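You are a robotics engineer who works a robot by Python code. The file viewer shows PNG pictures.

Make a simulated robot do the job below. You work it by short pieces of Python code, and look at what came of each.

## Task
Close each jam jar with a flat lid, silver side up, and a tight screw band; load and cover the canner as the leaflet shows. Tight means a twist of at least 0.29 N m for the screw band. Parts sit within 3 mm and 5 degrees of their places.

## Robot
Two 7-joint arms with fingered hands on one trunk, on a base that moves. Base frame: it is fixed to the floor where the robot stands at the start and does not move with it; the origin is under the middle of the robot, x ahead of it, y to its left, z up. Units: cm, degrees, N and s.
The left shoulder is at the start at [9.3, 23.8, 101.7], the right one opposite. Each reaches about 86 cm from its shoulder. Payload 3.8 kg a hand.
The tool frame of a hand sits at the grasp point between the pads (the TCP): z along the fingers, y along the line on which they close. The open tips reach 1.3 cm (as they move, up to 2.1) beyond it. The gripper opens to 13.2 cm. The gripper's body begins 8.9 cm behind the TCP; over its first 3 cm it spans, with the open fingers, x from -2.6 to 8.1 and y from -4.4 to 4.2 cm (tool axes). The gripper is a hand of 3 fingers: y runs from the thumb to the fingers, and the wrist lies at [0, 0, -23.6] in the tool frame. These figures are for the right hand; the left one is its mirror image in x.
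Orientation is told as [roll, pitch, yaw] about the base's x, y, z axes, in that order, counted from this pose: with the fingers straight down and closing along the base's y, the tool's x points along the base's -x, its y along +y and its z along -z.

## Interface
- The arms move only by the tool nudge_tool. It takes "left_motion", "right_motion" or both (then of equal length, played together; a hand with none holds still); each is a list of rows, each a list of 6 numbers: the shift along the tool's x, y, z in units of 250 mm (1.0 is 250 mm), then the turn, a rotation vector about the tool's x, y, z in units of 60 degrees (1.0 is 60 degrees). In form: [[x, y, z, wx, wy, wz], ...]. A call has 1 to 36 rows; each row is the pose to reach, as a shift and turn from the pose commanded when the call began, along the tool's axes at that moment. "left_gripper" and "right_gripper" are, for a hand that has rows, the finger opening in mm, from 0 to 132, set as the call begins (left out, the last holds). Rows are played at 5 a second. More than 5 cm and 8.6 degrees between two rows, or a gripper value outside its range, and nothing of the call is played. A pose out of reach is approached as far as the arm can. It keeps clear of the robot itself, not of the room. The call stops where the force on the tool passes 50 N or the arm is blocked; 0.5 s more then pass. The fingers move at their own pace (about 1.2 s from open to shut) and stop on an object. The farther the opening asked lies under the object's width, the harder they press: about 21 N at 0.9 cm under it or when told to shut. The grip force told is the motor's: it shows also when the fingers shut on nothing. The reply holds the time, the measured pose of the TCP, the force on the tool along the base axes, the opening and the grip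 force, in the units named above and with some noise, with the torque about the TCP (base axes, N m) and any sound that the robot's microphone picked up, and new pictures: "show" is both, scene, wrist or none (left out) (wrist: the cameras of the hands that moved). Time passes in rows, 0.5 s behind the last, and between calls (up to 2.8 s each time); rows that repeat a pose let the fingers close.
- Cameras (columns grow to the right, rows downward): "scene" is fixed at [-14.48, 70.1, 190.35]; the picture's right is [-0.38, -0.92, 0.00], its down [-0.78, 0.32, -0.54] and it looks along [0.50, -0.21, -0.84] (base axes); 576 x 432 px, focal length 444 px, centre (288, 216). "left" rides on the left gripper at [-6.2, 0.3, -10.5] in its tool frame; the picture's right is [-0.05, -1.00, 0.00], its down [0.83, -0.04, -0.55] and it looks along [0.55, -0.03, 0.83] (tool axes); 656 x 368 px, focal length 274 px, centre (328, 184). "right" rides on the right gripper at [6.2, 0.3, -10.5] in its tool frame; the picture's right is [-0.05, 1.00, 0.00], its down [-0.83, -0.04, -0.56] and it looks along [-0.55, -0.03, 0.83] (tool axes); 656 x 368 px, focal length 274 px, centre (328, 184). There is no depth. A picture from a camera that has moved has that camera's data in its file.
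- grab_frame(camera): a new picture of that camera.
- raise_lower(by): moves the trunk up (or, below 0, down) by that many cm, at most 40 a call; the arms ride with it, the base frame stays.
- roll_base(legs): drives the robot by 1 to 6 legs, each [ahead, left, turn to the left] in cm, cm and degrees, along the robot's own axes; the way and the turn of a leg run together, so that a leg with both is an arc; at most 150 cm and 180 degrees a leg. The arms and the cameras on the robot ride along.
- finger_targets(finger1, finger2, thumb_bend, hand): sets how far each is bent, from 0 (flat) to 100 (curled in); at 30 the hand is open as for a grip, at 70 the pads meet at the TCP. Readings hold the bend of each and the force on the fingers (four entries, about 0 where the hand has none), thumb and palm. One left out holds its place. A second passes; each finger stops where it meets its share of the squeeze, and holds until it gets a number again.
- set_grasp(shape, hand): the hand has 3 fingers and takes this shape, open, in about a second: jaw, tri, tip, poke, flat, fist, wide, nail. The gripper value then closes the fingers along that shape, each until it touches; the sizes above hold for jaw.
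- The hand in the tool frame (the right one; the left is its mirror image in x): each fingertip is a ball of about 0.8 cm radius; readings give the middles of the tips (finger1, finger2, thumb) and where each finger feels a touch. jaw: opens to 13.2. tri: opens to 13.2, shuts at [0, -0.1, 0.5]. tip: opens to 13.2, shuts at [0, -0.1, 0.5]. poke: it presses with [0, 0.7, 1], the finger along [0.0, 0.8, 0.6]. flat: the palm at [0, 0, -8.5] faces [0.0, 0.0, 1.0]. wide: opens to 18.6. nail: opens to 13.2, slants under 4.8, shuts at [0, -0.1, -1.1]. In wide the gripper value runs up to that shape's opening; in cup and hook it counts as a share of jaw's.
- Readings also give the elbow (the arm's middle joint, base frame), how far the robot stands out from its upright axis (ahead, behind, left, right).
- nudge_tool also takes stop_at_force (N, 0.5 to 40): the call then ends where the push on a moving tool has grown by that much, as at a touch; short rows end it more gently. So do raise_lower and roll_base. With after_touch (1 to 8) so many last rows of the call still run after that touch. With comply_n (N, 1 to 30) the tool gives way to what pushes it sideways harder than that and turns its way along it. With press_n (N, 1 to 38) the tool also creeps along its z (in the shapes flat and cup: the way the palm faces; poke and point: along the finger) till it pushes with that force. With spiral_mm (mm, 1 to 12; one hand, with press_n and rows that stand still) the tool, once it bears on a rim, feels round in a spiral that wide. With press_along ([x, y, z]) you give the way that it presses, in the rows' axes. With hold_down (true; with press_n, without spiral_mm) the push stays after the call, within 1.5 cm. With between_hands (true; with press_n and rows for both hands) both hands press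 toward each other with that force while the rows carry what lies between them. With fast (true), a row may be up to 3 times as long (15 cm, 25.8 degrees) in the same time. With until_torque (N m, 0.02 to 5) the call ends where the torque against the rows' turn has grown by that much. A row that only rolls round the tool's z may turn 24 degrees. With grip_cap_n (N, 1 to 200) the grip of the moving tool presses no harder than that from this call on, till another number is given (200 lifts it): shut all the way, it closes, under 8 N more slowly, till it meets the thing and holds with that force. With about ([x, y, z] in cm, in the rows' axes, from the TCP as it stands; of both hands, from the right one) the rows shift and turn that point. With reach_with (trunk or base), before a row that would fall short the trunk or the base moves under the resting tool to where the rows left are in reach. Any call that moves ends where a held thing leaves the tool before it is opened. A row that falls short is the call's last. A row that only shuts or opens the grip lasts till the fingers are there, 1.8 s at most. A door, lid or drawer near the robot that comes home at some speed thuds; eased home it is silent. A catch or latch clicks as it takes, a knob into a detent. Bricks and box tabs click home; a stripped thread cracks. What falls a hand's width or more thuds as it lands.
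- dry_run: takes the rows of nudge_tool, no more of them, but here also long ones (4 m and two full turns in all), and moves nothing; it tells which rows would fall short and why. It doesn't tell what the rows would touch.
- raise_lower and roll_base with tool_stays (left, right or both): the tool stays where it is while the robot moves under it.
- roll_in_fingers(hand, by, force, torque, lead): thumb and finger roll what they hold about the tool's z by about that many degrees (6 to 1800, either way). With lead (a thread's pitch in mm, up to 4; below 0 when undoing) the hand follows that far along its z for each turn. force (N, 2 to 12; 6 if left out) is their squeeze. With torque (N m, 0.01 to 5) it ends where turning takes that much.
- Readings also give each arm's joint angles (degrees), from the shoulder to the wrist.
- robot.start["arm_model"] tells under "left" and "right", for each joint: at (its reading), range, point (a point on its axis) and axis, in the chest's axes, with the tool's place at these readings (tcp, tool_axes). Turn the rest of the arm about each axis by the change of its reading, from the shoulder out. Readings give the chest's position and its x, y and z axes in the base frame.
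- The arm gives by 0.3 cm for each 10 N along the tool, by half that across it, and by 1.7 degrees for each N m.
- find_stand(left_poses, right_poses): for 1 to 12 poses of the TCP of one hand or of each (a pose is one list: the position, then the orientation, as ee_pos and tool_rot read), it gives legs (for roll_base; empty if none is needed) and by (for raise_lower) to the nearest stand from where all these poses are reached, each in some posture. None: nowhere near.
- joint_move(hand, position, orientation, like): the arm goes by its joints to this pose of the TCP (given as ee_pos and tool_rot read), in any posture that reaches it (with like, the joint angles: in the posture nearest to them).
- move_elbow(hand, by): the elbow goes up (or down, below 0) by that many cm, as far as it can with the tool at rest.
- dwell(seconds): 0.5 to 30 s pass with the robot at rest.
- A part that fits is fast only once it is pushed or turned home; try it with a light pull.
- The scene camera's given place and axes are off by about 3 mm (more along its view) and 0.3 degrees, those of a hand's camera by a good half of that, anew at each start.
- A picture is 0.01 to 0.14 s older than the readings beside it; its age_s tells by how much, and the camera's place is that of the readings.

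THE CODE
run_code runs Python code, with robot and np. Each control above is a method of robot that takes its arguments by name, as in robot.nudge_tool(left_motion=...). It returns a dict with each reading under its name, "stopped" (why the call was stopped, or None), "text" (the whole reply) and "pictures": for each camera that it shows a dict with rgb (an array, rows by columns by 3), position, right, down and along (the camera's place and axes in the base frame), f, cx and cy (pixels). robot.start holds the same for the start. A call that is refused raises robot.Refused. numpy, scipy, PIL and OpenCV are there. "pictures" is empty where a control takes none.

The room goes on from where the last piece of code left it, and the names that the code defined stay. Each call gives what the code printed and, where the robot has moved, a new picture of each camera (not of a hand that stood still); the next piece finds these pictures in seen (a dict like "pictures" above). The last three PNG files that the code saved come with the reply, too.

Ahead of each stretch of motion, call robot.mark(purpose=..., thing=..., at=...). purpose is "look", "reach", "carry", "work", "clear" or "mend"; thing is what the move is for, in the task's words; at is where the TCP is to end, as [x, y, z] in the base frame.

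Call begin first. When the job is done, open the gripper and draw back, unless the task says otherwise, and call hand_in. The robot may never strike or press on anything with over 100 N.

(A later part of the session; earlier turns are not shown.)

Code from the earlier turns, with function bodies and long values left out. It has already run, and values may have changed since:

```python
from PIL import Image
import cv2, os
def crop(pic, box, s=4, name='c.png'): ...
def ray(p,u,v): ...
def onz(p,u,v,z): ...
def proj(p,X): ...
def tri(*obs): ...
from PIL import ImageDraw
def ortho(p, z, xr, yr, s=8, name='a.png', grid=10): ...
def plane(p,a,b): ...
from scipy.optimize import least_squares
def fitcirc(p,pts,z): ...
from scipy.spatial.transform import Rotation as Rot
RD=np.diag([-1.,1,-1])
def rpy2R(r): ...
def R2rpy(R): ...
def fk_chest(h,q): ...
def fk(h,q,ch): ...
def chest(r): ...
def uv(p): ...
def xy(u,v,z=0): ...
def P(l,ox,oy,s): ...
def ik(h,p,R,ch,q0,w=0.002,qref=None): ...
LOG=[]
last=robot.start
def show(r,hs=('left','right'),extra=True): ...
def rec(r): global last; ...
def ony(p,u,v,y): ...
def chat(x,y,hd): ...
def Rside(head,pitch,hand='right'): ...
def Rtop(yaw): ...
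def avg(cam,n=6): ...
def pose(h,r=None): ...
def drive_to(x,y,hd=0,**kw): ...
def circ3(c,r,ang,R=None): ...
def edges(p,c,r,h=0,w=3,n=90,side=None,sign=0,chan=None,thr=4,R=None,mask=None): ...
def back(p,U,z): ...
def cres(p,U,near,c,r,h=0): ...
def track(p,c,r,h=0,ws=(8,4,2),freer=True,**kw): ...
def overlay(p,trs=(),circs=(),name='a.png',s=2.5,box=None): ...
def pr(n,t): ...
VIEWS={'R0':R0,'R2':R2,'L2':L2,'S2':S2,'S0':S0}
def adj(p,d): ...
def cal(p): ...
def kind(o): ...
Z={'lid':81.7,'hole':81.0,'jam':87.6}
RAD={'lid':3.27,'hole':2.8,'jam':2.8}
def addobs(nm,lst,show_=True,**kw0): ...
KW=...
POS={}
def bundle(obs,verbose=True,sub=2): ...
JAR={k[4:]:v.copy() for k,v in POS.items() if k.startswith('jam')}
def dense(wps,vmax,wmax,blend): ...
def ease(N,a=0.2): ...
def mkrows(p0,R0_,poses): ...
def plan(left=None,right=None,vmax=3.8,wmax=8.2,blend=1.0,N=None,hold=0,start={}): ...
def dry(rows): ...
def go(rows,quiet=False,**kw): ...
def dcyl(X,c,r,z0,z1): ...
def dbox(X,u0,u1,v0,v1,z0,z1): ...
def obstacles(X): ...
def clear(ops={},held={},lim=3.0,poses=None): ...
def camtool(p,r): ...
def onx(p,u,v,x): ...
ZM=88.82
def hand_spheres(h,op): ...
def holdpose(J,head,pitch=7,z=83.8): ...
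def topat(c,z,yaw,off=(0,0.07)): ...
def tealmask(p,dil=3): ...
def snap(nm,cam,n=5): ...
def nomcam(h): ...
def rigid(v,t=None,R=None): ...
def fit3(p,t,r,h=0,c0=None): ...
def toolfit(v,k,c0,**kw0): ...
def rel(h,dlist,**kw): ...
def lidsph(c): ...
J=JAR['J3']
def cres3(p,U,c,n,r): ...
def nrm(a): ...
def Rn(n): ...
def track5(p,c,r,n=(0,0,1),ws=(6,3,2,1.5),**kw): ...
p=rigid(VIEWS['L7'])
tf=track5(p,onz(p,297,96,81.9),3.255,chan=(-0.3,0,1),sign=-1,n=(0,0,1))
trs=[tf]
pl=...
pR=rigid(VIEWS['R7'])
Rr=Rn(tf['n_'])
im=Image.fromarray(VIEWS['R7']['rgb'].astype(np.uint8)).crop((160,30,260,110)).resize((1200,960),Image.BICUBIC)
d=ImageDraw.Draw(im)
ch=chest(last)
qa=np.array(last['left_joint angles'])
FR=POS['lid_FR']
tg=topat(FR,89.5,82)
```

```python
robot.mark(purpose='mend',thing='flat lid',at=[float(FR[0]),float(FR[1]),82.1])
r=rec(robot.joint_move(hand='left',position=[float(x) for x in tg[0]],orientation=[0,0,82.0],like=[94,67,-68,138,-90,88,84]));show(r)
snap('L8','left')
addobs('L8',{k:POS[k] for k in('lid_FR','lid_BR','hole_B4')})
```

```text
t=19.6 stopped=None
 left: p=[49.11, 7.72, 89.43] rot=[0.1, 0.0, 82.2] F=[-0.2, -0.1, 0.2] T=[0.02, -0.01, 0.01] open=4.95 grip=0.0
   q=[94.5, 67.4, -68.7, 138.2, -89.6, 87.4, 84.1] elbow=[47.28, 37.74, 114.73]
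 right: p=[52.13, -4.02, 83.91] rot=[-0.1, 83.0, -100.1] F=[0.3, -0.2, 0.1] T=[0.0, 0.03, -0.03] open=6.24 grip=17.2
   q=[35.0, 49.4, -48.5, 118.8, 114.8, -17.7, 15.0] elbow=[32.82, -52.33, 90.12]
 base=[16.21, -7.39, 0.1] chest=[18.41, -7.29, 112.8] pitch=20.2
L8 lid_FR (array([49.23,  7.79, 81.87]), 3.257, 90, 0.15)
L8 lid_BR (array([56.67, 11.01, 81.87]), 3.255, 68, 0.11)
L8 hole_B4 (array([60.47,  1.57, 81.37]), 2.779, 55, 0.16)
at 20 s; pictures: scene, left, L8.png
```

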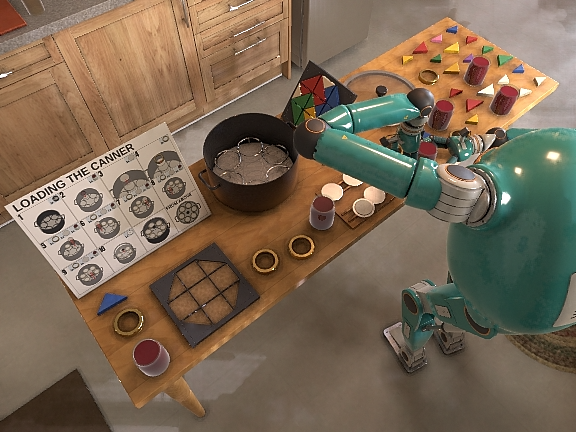

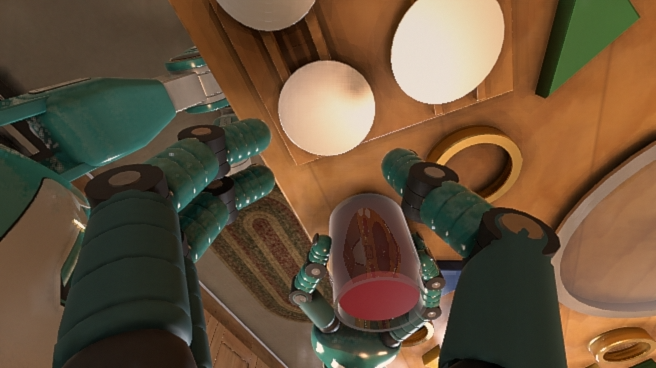

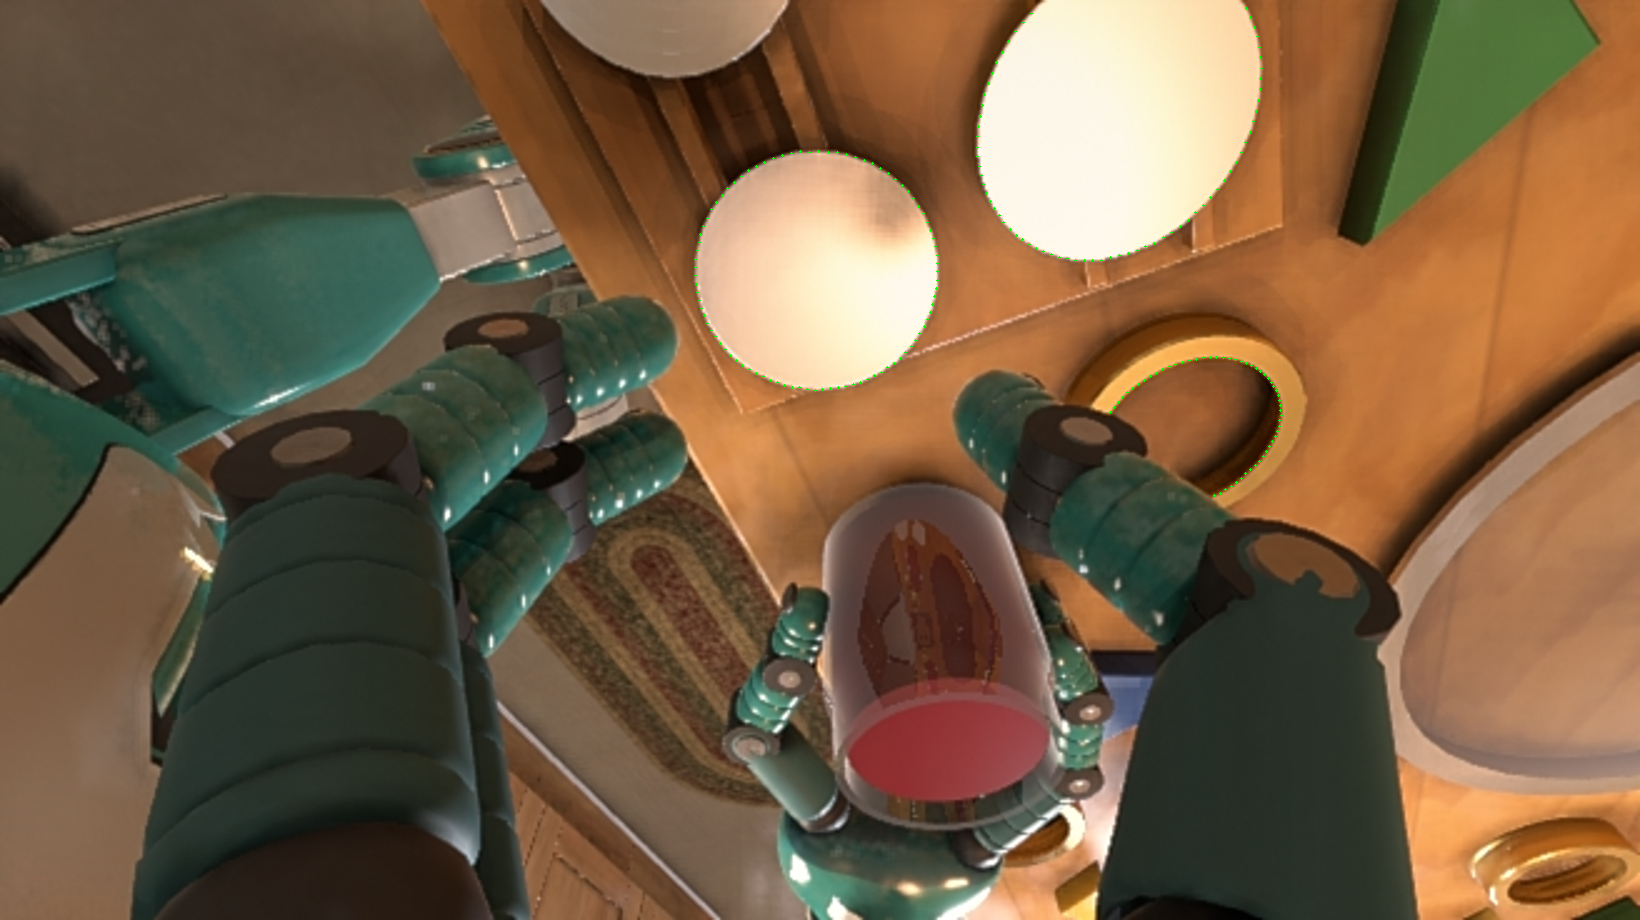

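```python
def Rx(a): return Rot.from_euler('x',a,degrees=True).as_matrix()
def seen_at(v,k,c0,**kw):
    """base-frame centre of a circle, by the present tool reading (so that relative moves are exact)"""
    t0,R=pose(v['cam'],v['rd']);p=rigid(v);k2=dict(KW[k]);k2.update(kw)
    t=track(p,c0,RAD[k],**k2);c,e=fit3(p,t,RAD[k],t['h']);print(' seen',k,c,'map',np.array(c0),'rms',round(e,2),t['n']);return c,t
c,t=seen_at(VIEWS['L8'],'lid',FR)
Rg=Rtop(82)@Rx(-1.0)
zt=0.5*(c[2]+Z['lid'])
pg=np.r_[c[:2],zt]-Rg@np.array([0,0.08,0.29])
robot.mark(purpose='reach',thing='flat lid',at=[float(x) for x in pg])
rows=plan(left=[(pg,Rg)],N=9);dry(rows)
r=go(rows,left_gripper=77)
print(r['left_fingertips'],r['left_finger forces'])
snap('L9','left')
def lid5(v,c0=(0,0.08,0.3)):
    p=rigid(v,np.zeros(3),RD);t=track5(p,RD@np.array(c0,float),3.255,chan=(-0.3,0,1),sign=-1)
    c=RD@t['c'];n=RD@t['n_']
    zf=lambda x,y:c[2]-(n[0]*(x-c[0])+n[1]*(y-c[1]))/n[2]
    print(' lid in tool',c,'tilt deg',np.degrees(n[:2]),'z at f1,f2,thumb',np.array([zf(-1,3.15),zf(1,3.15),zf(0,-3.2)]),t['n'],round(t['rms'],2));return c,n,t
c,n,t=lid5(VIEWS['L9'])
```

```text
seen lid [49.1   7.71 81.89] map [49.14  7.75 81.87] rms 0.15 90
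9 rows: every row is in reach
left fingertips at the last pose, as now bent (base frame): [[46.2, 9.4, 81.8], [45.9, 7.0, 81.8], [52.7, 7.2, 81.8]]
t=21.9 stopped=None
 left: p=[49.13, 7.71, 82.19] rot=[0.6, -0.2, 81.8] F=[-1.1, -0.4, 0.1] T=[0.01, -0.06, 0.03] open=7.64 grip=0.0
   q=[85.9, 63.5, -74.5, 135.4, -102.5, 83.9, 83.1] elbow=[47.33, 37.29, 109.67]
  extra {'right_touch': [[1.18, 3.18, 0.52], [-1.23, 3.18, 0.52], [-0.01, -3.67, 0.41]], "left joints allow a turn about the tool's z of": [260.0, -90.0]}
[[-1.16, 4.61, 0.48], [1.2, 4.65, 0.49], [0.02, -4.71, 0.38]] [0.0, 0.1, 0.1, 0.0, 0.0, 0.1]
 lid in tool [-0.01  0.08  0.34] tilt deg [-0.57  0.95] z at f1,f2,thumb [0.4  0.38 0.29] 90 0.22
at 22 s; pictures: scene, left
```

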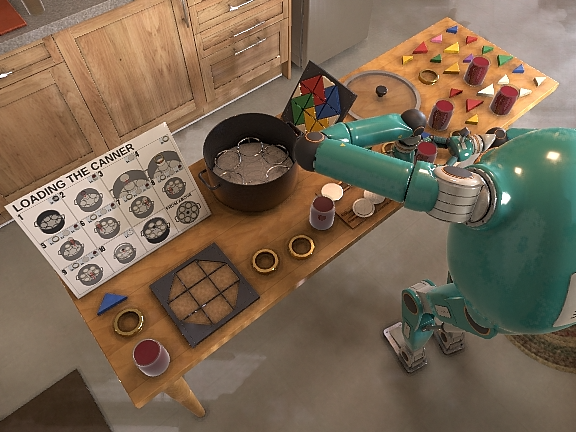

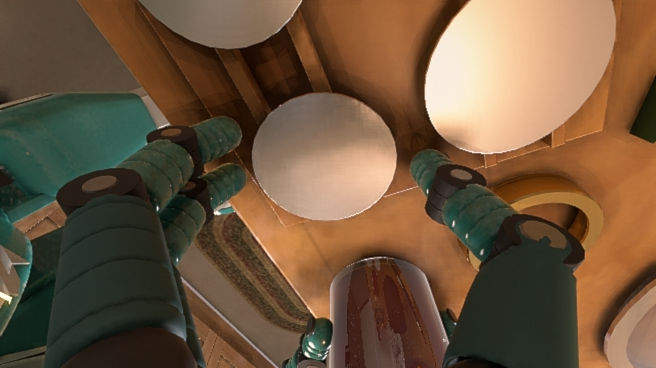

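```python
r=rel('left',[[0,0,0.15],[0,0,0.25],[0,0,0.25]])
print(r['left_fingertips'],r['left_finger forces'])
snap('L10','left');c,n,t=lid5(VIEWS['L10'],(0,.08,.1))
```

```text
t=22.6 stopped=None
 left: p=[49.21, 7.76, 82.08] rot=[0.6, -0.2, 81.8] F=[1.1, -0.3, 5.7] T=[0.08, 0.04, 0.0] open=7.58 grip=0.1
   q=[85.8, 63.5, -74.6, 135.3, -102.6, 83.9, 83.0] elbow=[47.51, 37.18, 109.77]
  extra {'left_touch': [[-1.19, 4.78, 1.4], None, [0.05, -5.31, 1.36]], 'right_touch': [[1.08, 3.21, 0.49], [-1.17, 3.23, 0.44], [0.1, -3.68, 0.42]], "left joints allow a turn about the tool's z of": [260.0, -90.0]}
[[-1.16, 4.61, 0.48], [1.2, 4.65, 0.49], [0.02, -4.71, 0.38]] [3.3, 0.0, 0.1, 0.0, 2.0, 0.0]
 lid in tool [0.02 0.11 0.29] tilt deg [-0.6   0.99] z at f1,f2,thumb [0.36 0.33 0.24] 90 0.22
at 23 s; pictures: scene
```

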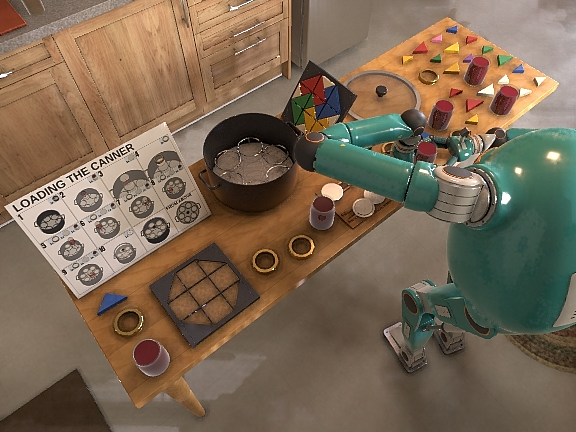

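```python
r=rel('left',[[0,0,-0.13]]*6,left_gripper=60,grip_cap_n=3)
print(r['left_fingertips'],r['left_finger forces'])
snap('L11','left');c,n,t=lid5(VIEWS['L11'],(0,.08,.25))
crop(VIEWS['L11'],(160,70,500,270),4,'a.png')
```

```text
t=23.9 stopped=None
 left: p=[49.19, 7.75, 82.12] rot=[0.6, -0.1, 81.8] F=[-1.2, -0.3, 1.4] T=[-0.01, 0.02, 0.0] open=6.47 grip=3.0
   q=[85.8, 63.5, -74.5, 135.4, -102.5, 83.9, 83.0] elbow=[47.51, 37.18, 109.77]
  extra {'left_mean force': [-0.56, -0.24, 1.44], 'left_touch': [None, [0.68, 4.38, 1.46], [-0.05, -4.43, 1.42]], 'right_mean force': [1.23, -0.34, 0.52], 'right_touch': [[1.01, 3.18, 0.46], [-1.2, 3.14, 0.45], [0.01, -3.72, 0.43]], "left joints allow a turn about the tool's z of": [260.0, -90.0]}
[[-1.24, 3.91, 0.43], [1.27, 4.19, 0.55], [0.04, -4.09, 0.45]] [0.1, 1.3, 0.0, 0.1, 0.9, 0.0]
 lid in tool [0.01 0.09 0.34] tilt deg [-0.53  0.84] z at f1,f2,thumb [0.39 0.37 0.29] 89 0.27
at 24 s; pictures: scene, left, a.png
```

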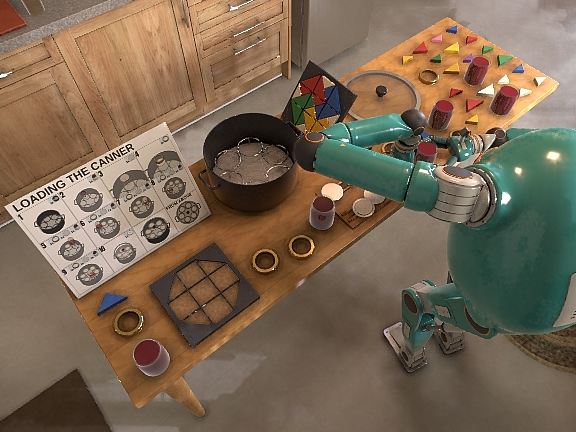

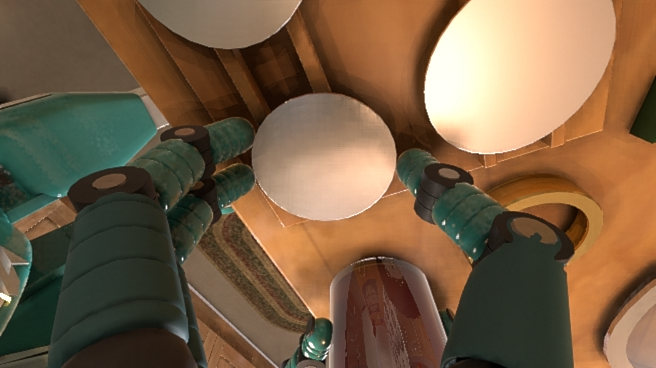

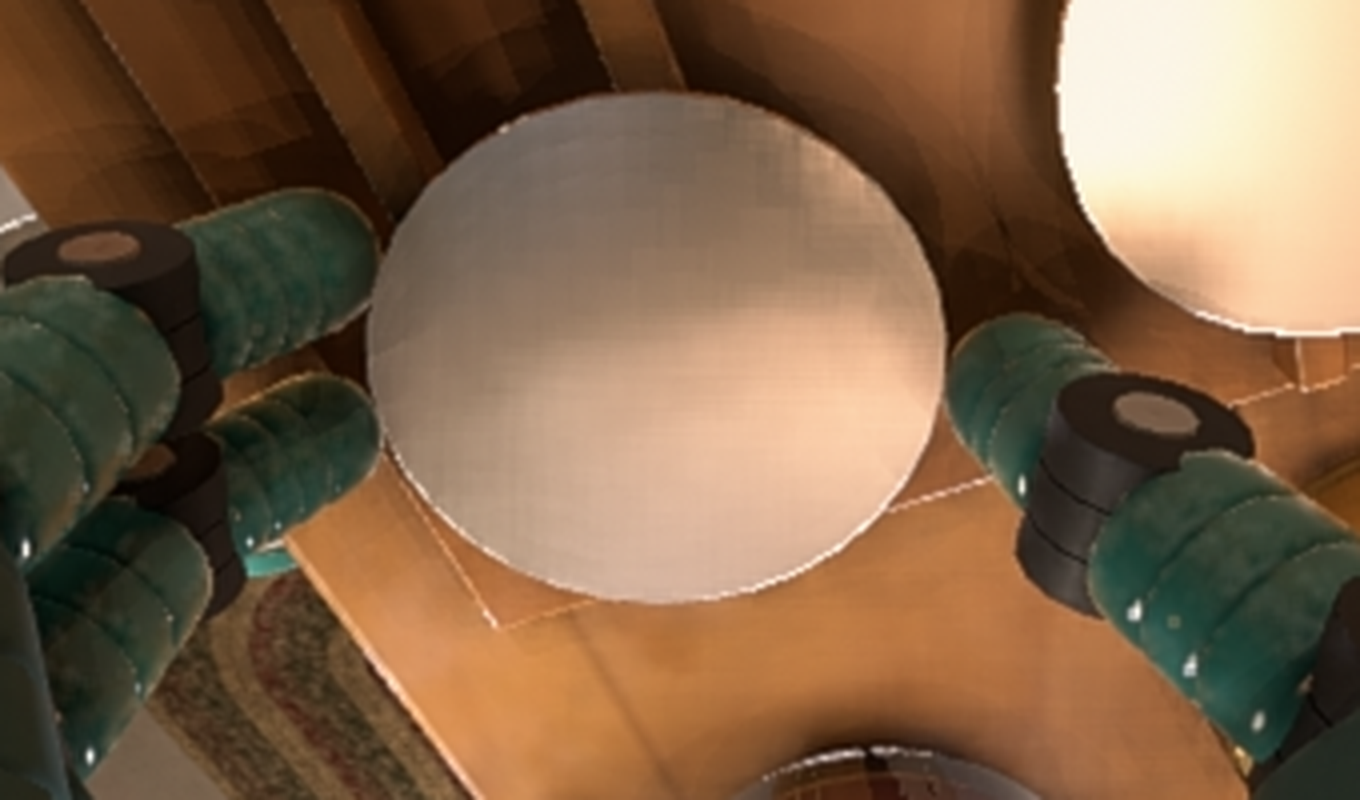

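```python
r=rel('left',[[0,0,-0.03]]*7,grip_cap_n=5)
print(r['left_fingertips'],r['left_finger forces'])
snap('L12','left');c,n,t=lid5(VIEWS['L12'],(0,.08,.3))
crop(VIEWS['L12'],(160,70,500,270),4,'a.png')
```

```text
t=25.4 stopped=None
 left: p=[49.23, 7.64, 82.26] rot=[0.5, -0.2, 81.8] F=[-0.3, 0.2, 2.6] T=[-0.01, -0.02, 0.01] open=5.96 grip=0.1
   q=[85.9, 63.6, -74.5, 135.5, -102.5, 83.9, 83.1] elbow=[47.51, 37.18, 109.77]
  extra {'left_mean force': [0.15, 0.0, 2.34], 'left_touch': [[-0.9, 3.28, 0.64], [1.03, 3.39, 0.66], [0.03, -3.69, 0.92]], 'right_mean force': [0.85, -0.19, 0.61], 'right_touch': [[1.13, 3.19, 0.5], [-1.21, 3.19, 0.5], [-0.02, -3.65, 0.4]], "left joints allow a turn about the tool's z of": [250.0, -90.0]}
[[-1.19, 3.84, 0.46], [1.22, 3.83, 0.45], [0.0, -3.85, 0.45]] [1.0, 1.7, 0.1, 0.0, 3.6, 0.1]
 lid in tool [0.02 0.   0.34] tilt deg [-1.06  0.03] z at f1,f2,thumb [0.36 0.32 0.34] 80 0.24
at 25 s; pictures: scene, left, a.png
```

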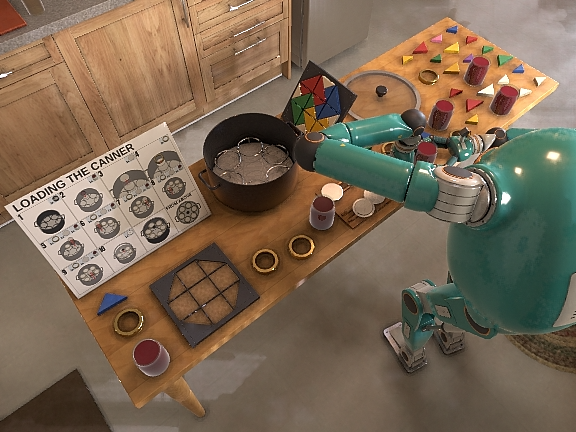

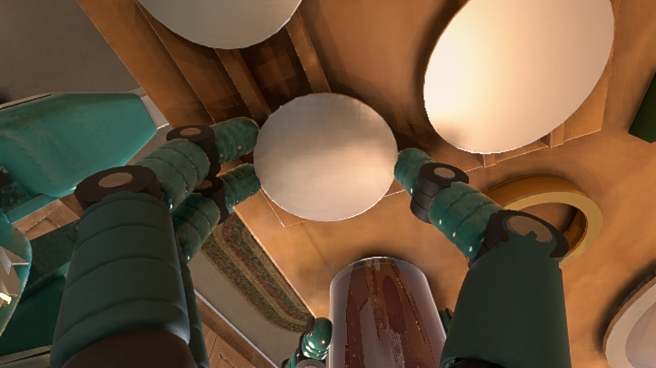

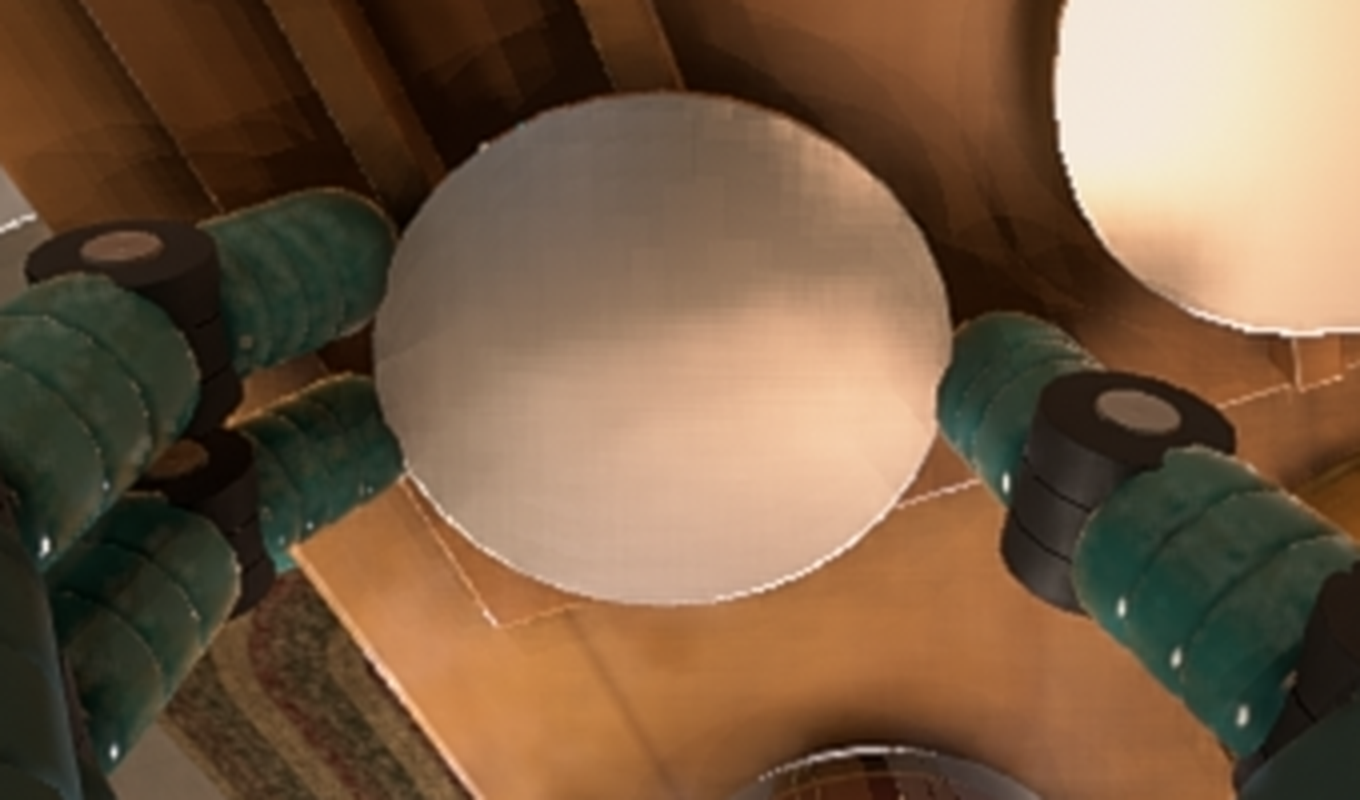

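```python
robot.mark(purpose='carry',thing='flat lid',at=[float(J[0]),float(J[1]),89.3])
r=rel('left',[[0,0,-0.2],[0,0,-0.4],[0,0,-0.55],[0,0,-0.55]])
print(r['left_fingertips'],r['left_finger forces'])
snap('L13','left');c,n,t=lid5(VIEWS['L13'],(0,.0,.3))
r=rec(robot.dwell(seconds=2));print(r['time_s'],r['stopped'],r['left_opening'],r.get('left_touch'),r['left_finger forces'])
snap('L14','left');c,n,t=lid5(VIEWS['L14'],(0,.0,.3))
crop(VIEWS['L14'],(160,70,500,270),4,'a.png')
```

```text
t=26.3 stopped=None
 left: p=[49.24, 7.62, 82.71] rot=[0.6, -0.1, 81.8] F=[-0.2, 0.3, -0.4] T=[-0.01, -0.01, 0.01] open=6.0 grip=0.4
   q=[86.4, 63.7, -74.0, 135.7, -101.6, 84.3, 83.1] elbow=[47.51, 37.24, 109.98]
  extra {'left_touch': [[-0.87, 3.11, 0.41], [1.02, 3.07, 0.35], [0.01, -3.22, 0.34]], 'right_touch': [[1.14, 3.19, 0.52], [-1.24, 3.26, 0.57], [-0.08, -3.69, 0.31]], "left joints allow a turn about the tool's z of": [250.0, -90.0]}
[[-1.19, 3.84, 0.46], [1.22, 3.83, 0.45], [0.04, -3.99, 0.43]] [0.6, 0.7, 0.0, 0.0, 1.2, 0.0]
 lid in tool [ 0.01 -0.02  0.36] tilt deg [-1.14 -0.08] z at f1,f2,thumb [0.38 0.34 0.37] 82 0.24
28.3 None 6.0 [[-0.96, 3.1, 0.44], [1.04, 3.1, 0.39], [0.0, -3.12, 0.39]] [0.6, 0.6, 0.1, 0.1, 1.2, 0.1]
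 lid in tool [ 0.   -0.02  0.37] tilt deg [-1.13 -0.09] z at f1,f2,thumb [0.38 0.34 0.37] 83 0.24
at 28 s; pictures: scene, left, a.png
```

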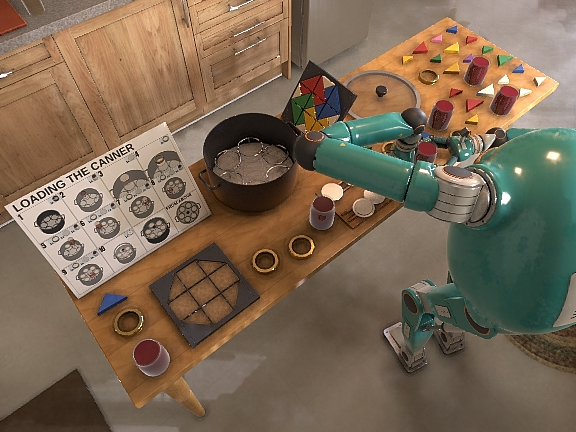

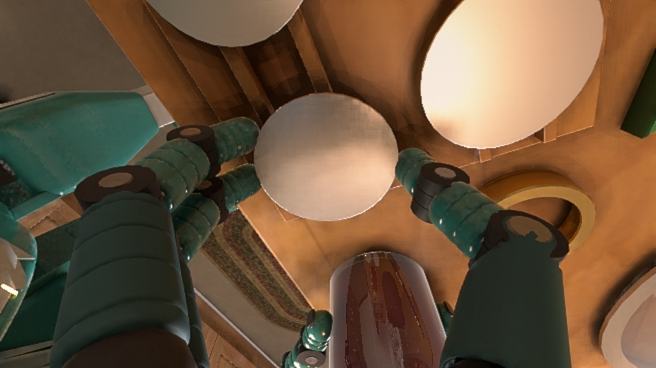

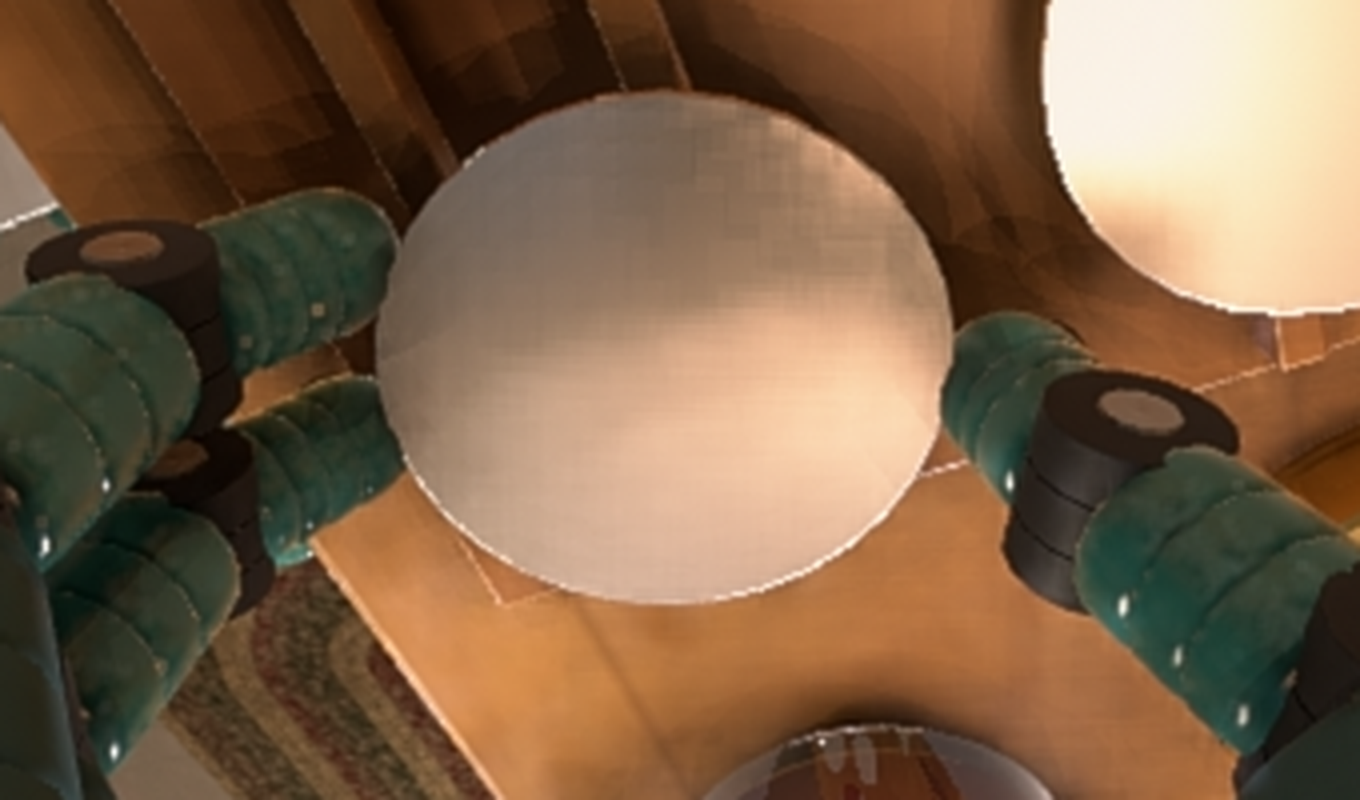

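```python
LIDC=np.array([0.01,-0.02,0.37])
p0,R0t=pose('left');J=JAR['J3']
tg=topat(J,93.2,82,LIDC[:2])
rows=plan(left=[(p0+[0.2,-0.8,9.5],Rtop(82)),tg],blend=2.0,vmax=1.7);clear(held={'left':lidsph(LIDC)});r=dry(rows)
if 'every row is in reach' in r['text']:
    r=go(rows);print(r['left_finger forces'])
    snap('L15','left');c,n,t=lid5(VIEWS['L15'],LIDC)
    snap('R15','right')
    p=rigid(VIEWS['L15']);overlay(p,[t],[(J,3.21),(J,2.92)],box=(200,30,460,240),s=5)
```

```text
clear left {'table': (2.1, 1), 'rack': (-0.1, 1), 'J3': (2.5, 12)}
 hands apart 5.4 15
15 rows: every row is in reach
left fingertips at the last pose, as now bent (base frame): [[48.4, -1.7, 92.7], [48.0, -4.1, 92.7], [55.9, -4.0, 92.8]]
t=31.8 stopped=None
 left: p=[52.02, -3.55, 93.24] rot=[0.2, 0.1, 82.2] F=[0.6, 0.2, 0.0] T=[-0.03, -0.04, 0.01] open=6.0 grip=0.5
   q=[103.8, 45.7, -67.9, 121.7, -85.8, 93.0, 90.6] elbow=[53.42, 26.54, 115.64]
  extra {'left_touch': [[-0.95, 3.11, 0.4], [0.99, 3.13, 0.36], [-0.05, -3.21, 0.4]], 'right_touch': [[1.18, 3.21, 0.52], [-1.19, 3.15, 0.53], [0.1, -3.71, 0.41]], "left joints allow a turn about the tool's z of": [260.0, -80.0]}
[0.5, 0.7, 0.0, 0.1, 1.2, 0.1]
 lid in tool [0.   0.01 0.37] tilt deg [-1.41  0.73] z at f1,f2,thumb [0.44 0.39 0.33] 37 0.36
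at 32 s; pictures: scene, left, a.png
```

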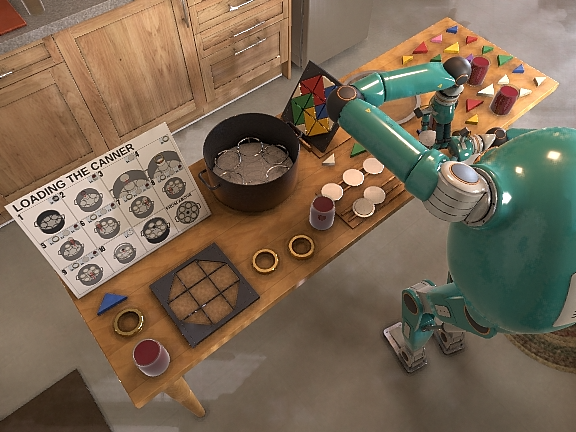

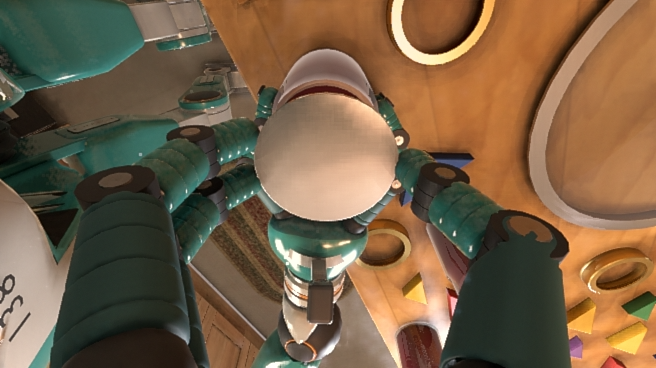

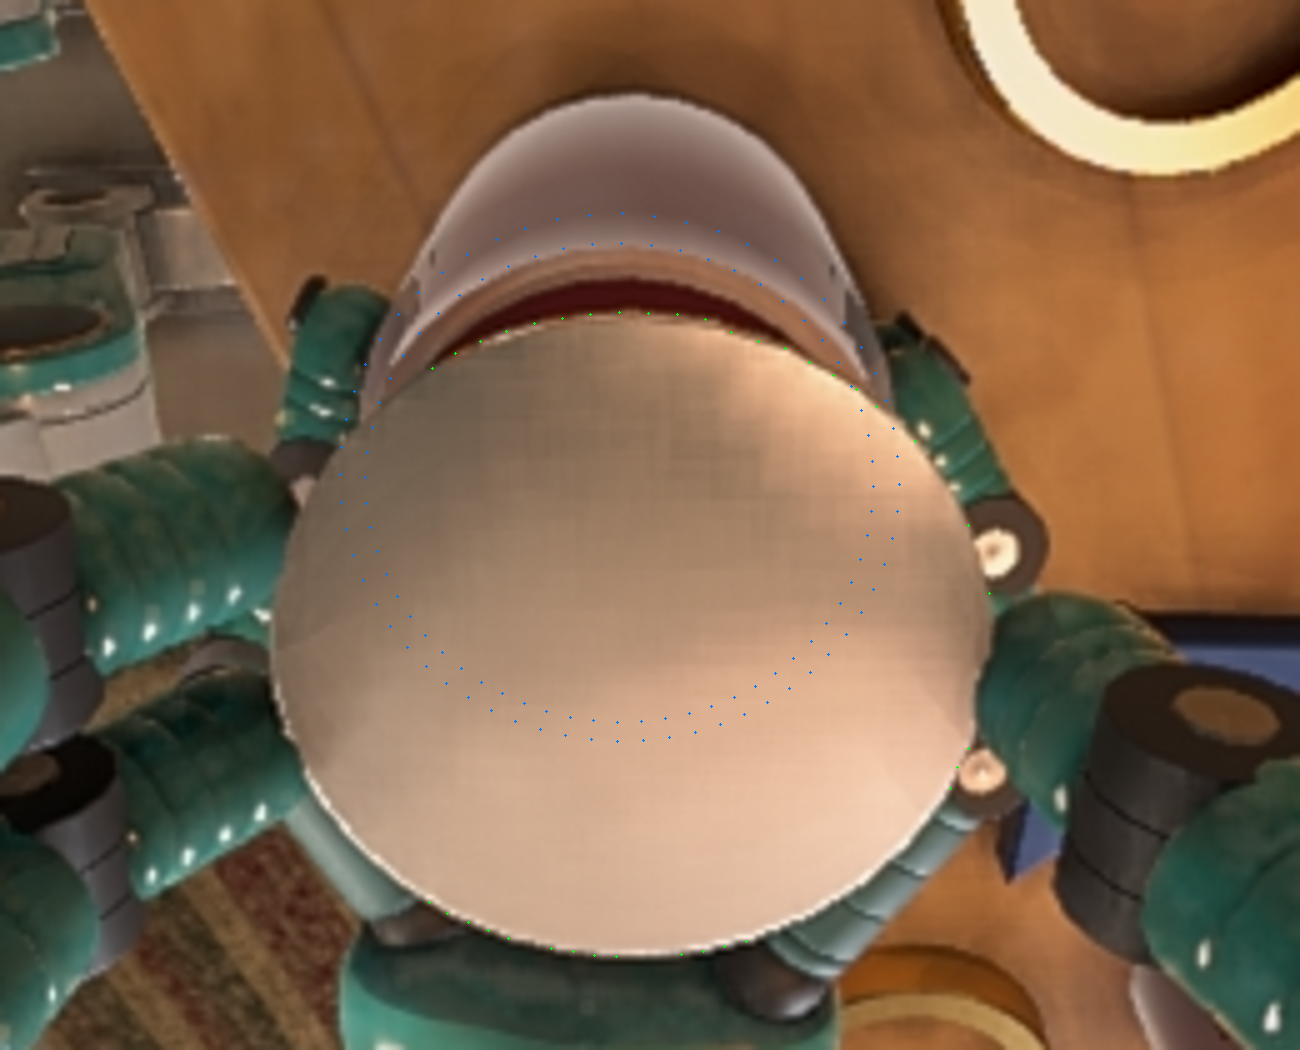

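```python
def circmask(p,c,r,pad=2):
    m=np.zeros(p['rgb'].shape[:2],np.uint8);cv2.fillPoly(m,[np.round(proj(p,circ3(c,r,np.arange(60)*np.pi/30))-.5).astype(np.int32)],1)
    return cv2.dilate(m,np.ones((2*pad+1,2*pad+1),np.uint8))>0
def heldc(h,c,r=None):
    t,R=pose(h,r);return t+R@np.array(c)
p=rigid(VIEWS['L15']);m=circmask(p,heldc('left',LIDC),3.255,2)
g=J+[-0.05,-0.3,0]
t1=track(p,g,2.92,ws=(3,2,1.5),freer=False,side='near',chan=(0,1,0),sign=1,mask=m);pr('inner',t1)
t2=track(p,g,3.21,ws=(2,1.5),freer=False,side='near',chan=(-.5,0,1),sign=1,mask=m);pr('outer',t2)
overlay(p,[t1,t2],box=(250,40,410,140),s=8)
def mouth_side(v,c0,show_=None):
    """mouth seen from the holding hand: inner and outer edge of the bright rim"""
    p=rigid(v);c=np.array(c0,float);nomask=np.zeros(p['rgb'].shape[:2],bool)
    for w in(5,3,2,1.5):
        E=[(edges(p,c,r,0,w,n=120,chan=(0,.6,.4),sign=sg,mask=nomask,thr=3)[0],r) for r,sg in((3.21,-1),(2.92,1))]
        def f(q):
            o=[]
            for U,r in E:
                C=proj(p,circ3(q,r,np.arange(720)*np.pi/360));D=U[:,None]-C[None];k=np.linalg.norm(D,axis=2).argmin(1)
                T=C[(k+1)%720]-C[k-1];T/=np.linalg.norm(T,axis=1)[:,None];d=U-C[k];o.append(d[:,0]*T[:,1]-d[:,1]*T[:,0])
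            return np.concatenate(o)
        s=least_squares(f,c,loss='cauchy',f_scale=0.5,diff_step=1e-5);c=s.x
    print(' mouth (side view)',c,'med',np.median(np.abs(s.fun)).round(2))
    if show_: overlay(p,[dict(U=U) for U,r in E],[(c,3.21),(c,2.92)],box=(190,0,470,120),s=5,name=show_)
    return c
c1=mouth_side(VIEWS['R4'],J+[0.3,0,0.1]);c2=mouth_side(VIEWS['R15'],J+[0,-0.2,0.1],'b.png')
print(heldc('left',LIDC))
```

```text
inner (array([51.89, -3.93, 88.82]), 2.92, 20, 0.09)
outer (array([51.89, -3.92, 88.82]), 3.21, 26, 0.15)
 mouth (side view) [52.29 -3.65 88.87] med 0.18
 mouth (side view) [51.98 -3.64 88.82] med 0.16
[52.04 -3.56 92.87]
at 32 s; pictures: a.png, b.png
```

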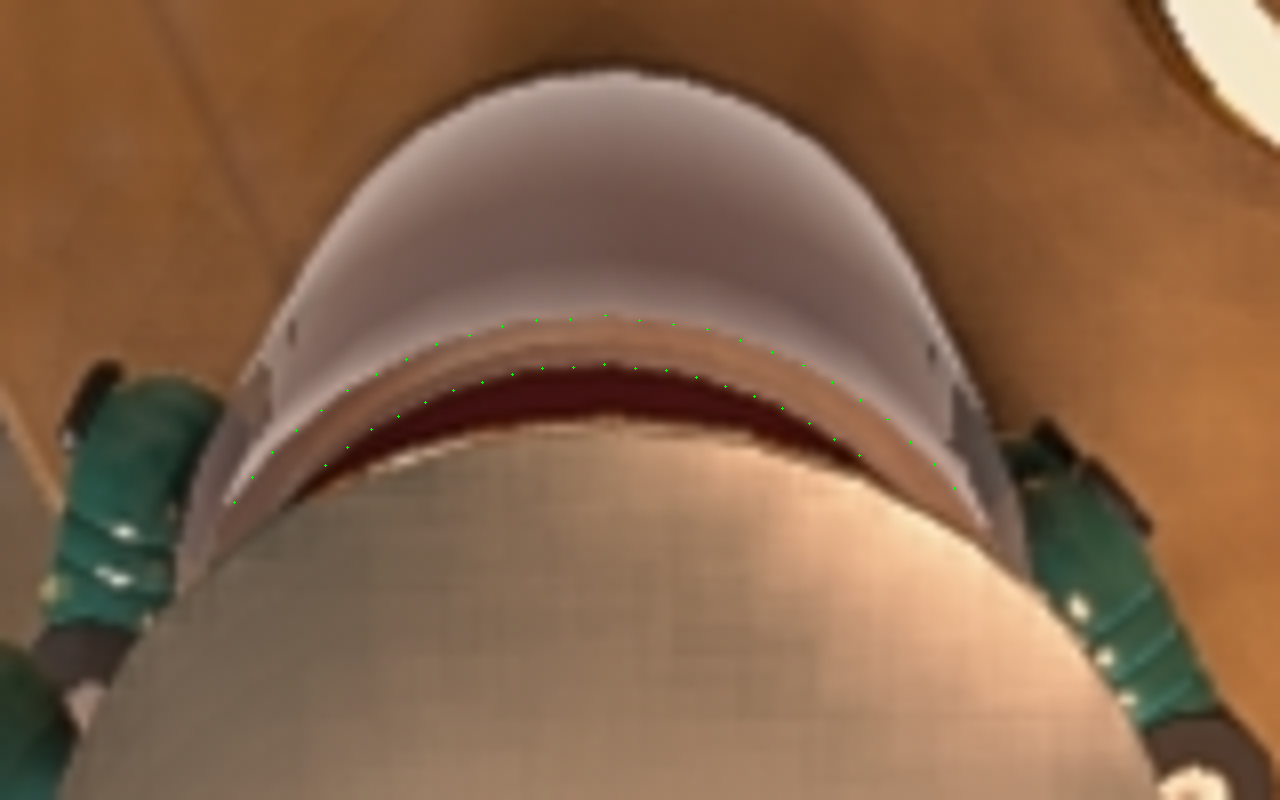

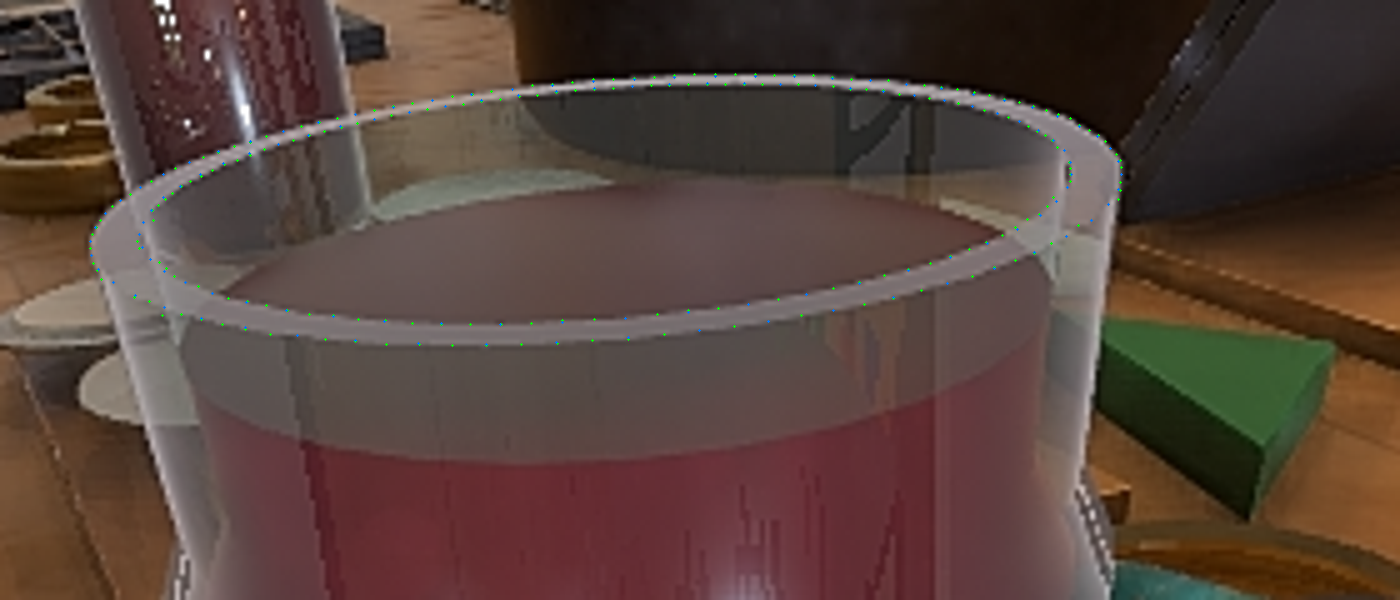

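```python
JAR['J3']=J=np.array([51.9,-3.88,ZM])
rows=plan(left=[topat(J,90.05,82,LIDC[:2])],N=6)
r=go(rows);print(r['left_finger forces'])
snap('L16','left');snap('R16','right')
crop(VIEWS['R16'],(170,0,490,130),5,'a.png');crop(VIEWS['L16'],(200,40,460,240),5,'b.png')
```

```text
t=33.2 stopped=None
 left: p=[51.77, -3.96, 90.11] rot=[0.2, 0.0, 81.7] F=[0.0, 0.1, 0.1] T=[0.03, -0.04, 0.02] open=6.0 grip=0.3
   q=[102.1, 44.5, -71.5, 121.9, -89.8, 90.2, 90.9] elbow=[53.71, 26.0, 113.41]
  extra {'left_touch': [[-0.87, 3.1, 0.44], [0.94, 3.15, 0.34], [0.03, -3.24, 0.41]], 'right_touch': [[1.09, 3.25, 0.54], [-1.18, 3.26, 0.5], [-0.06, -3.76, 0.44]], "left joints allow a turn about the tool's z of": [260.0, -80.0]}
[0.5, 0.7, 0.1, 0.0, 1.1, 0.1]
at 33 s; pictures: scene, left, a.png, b.png
```

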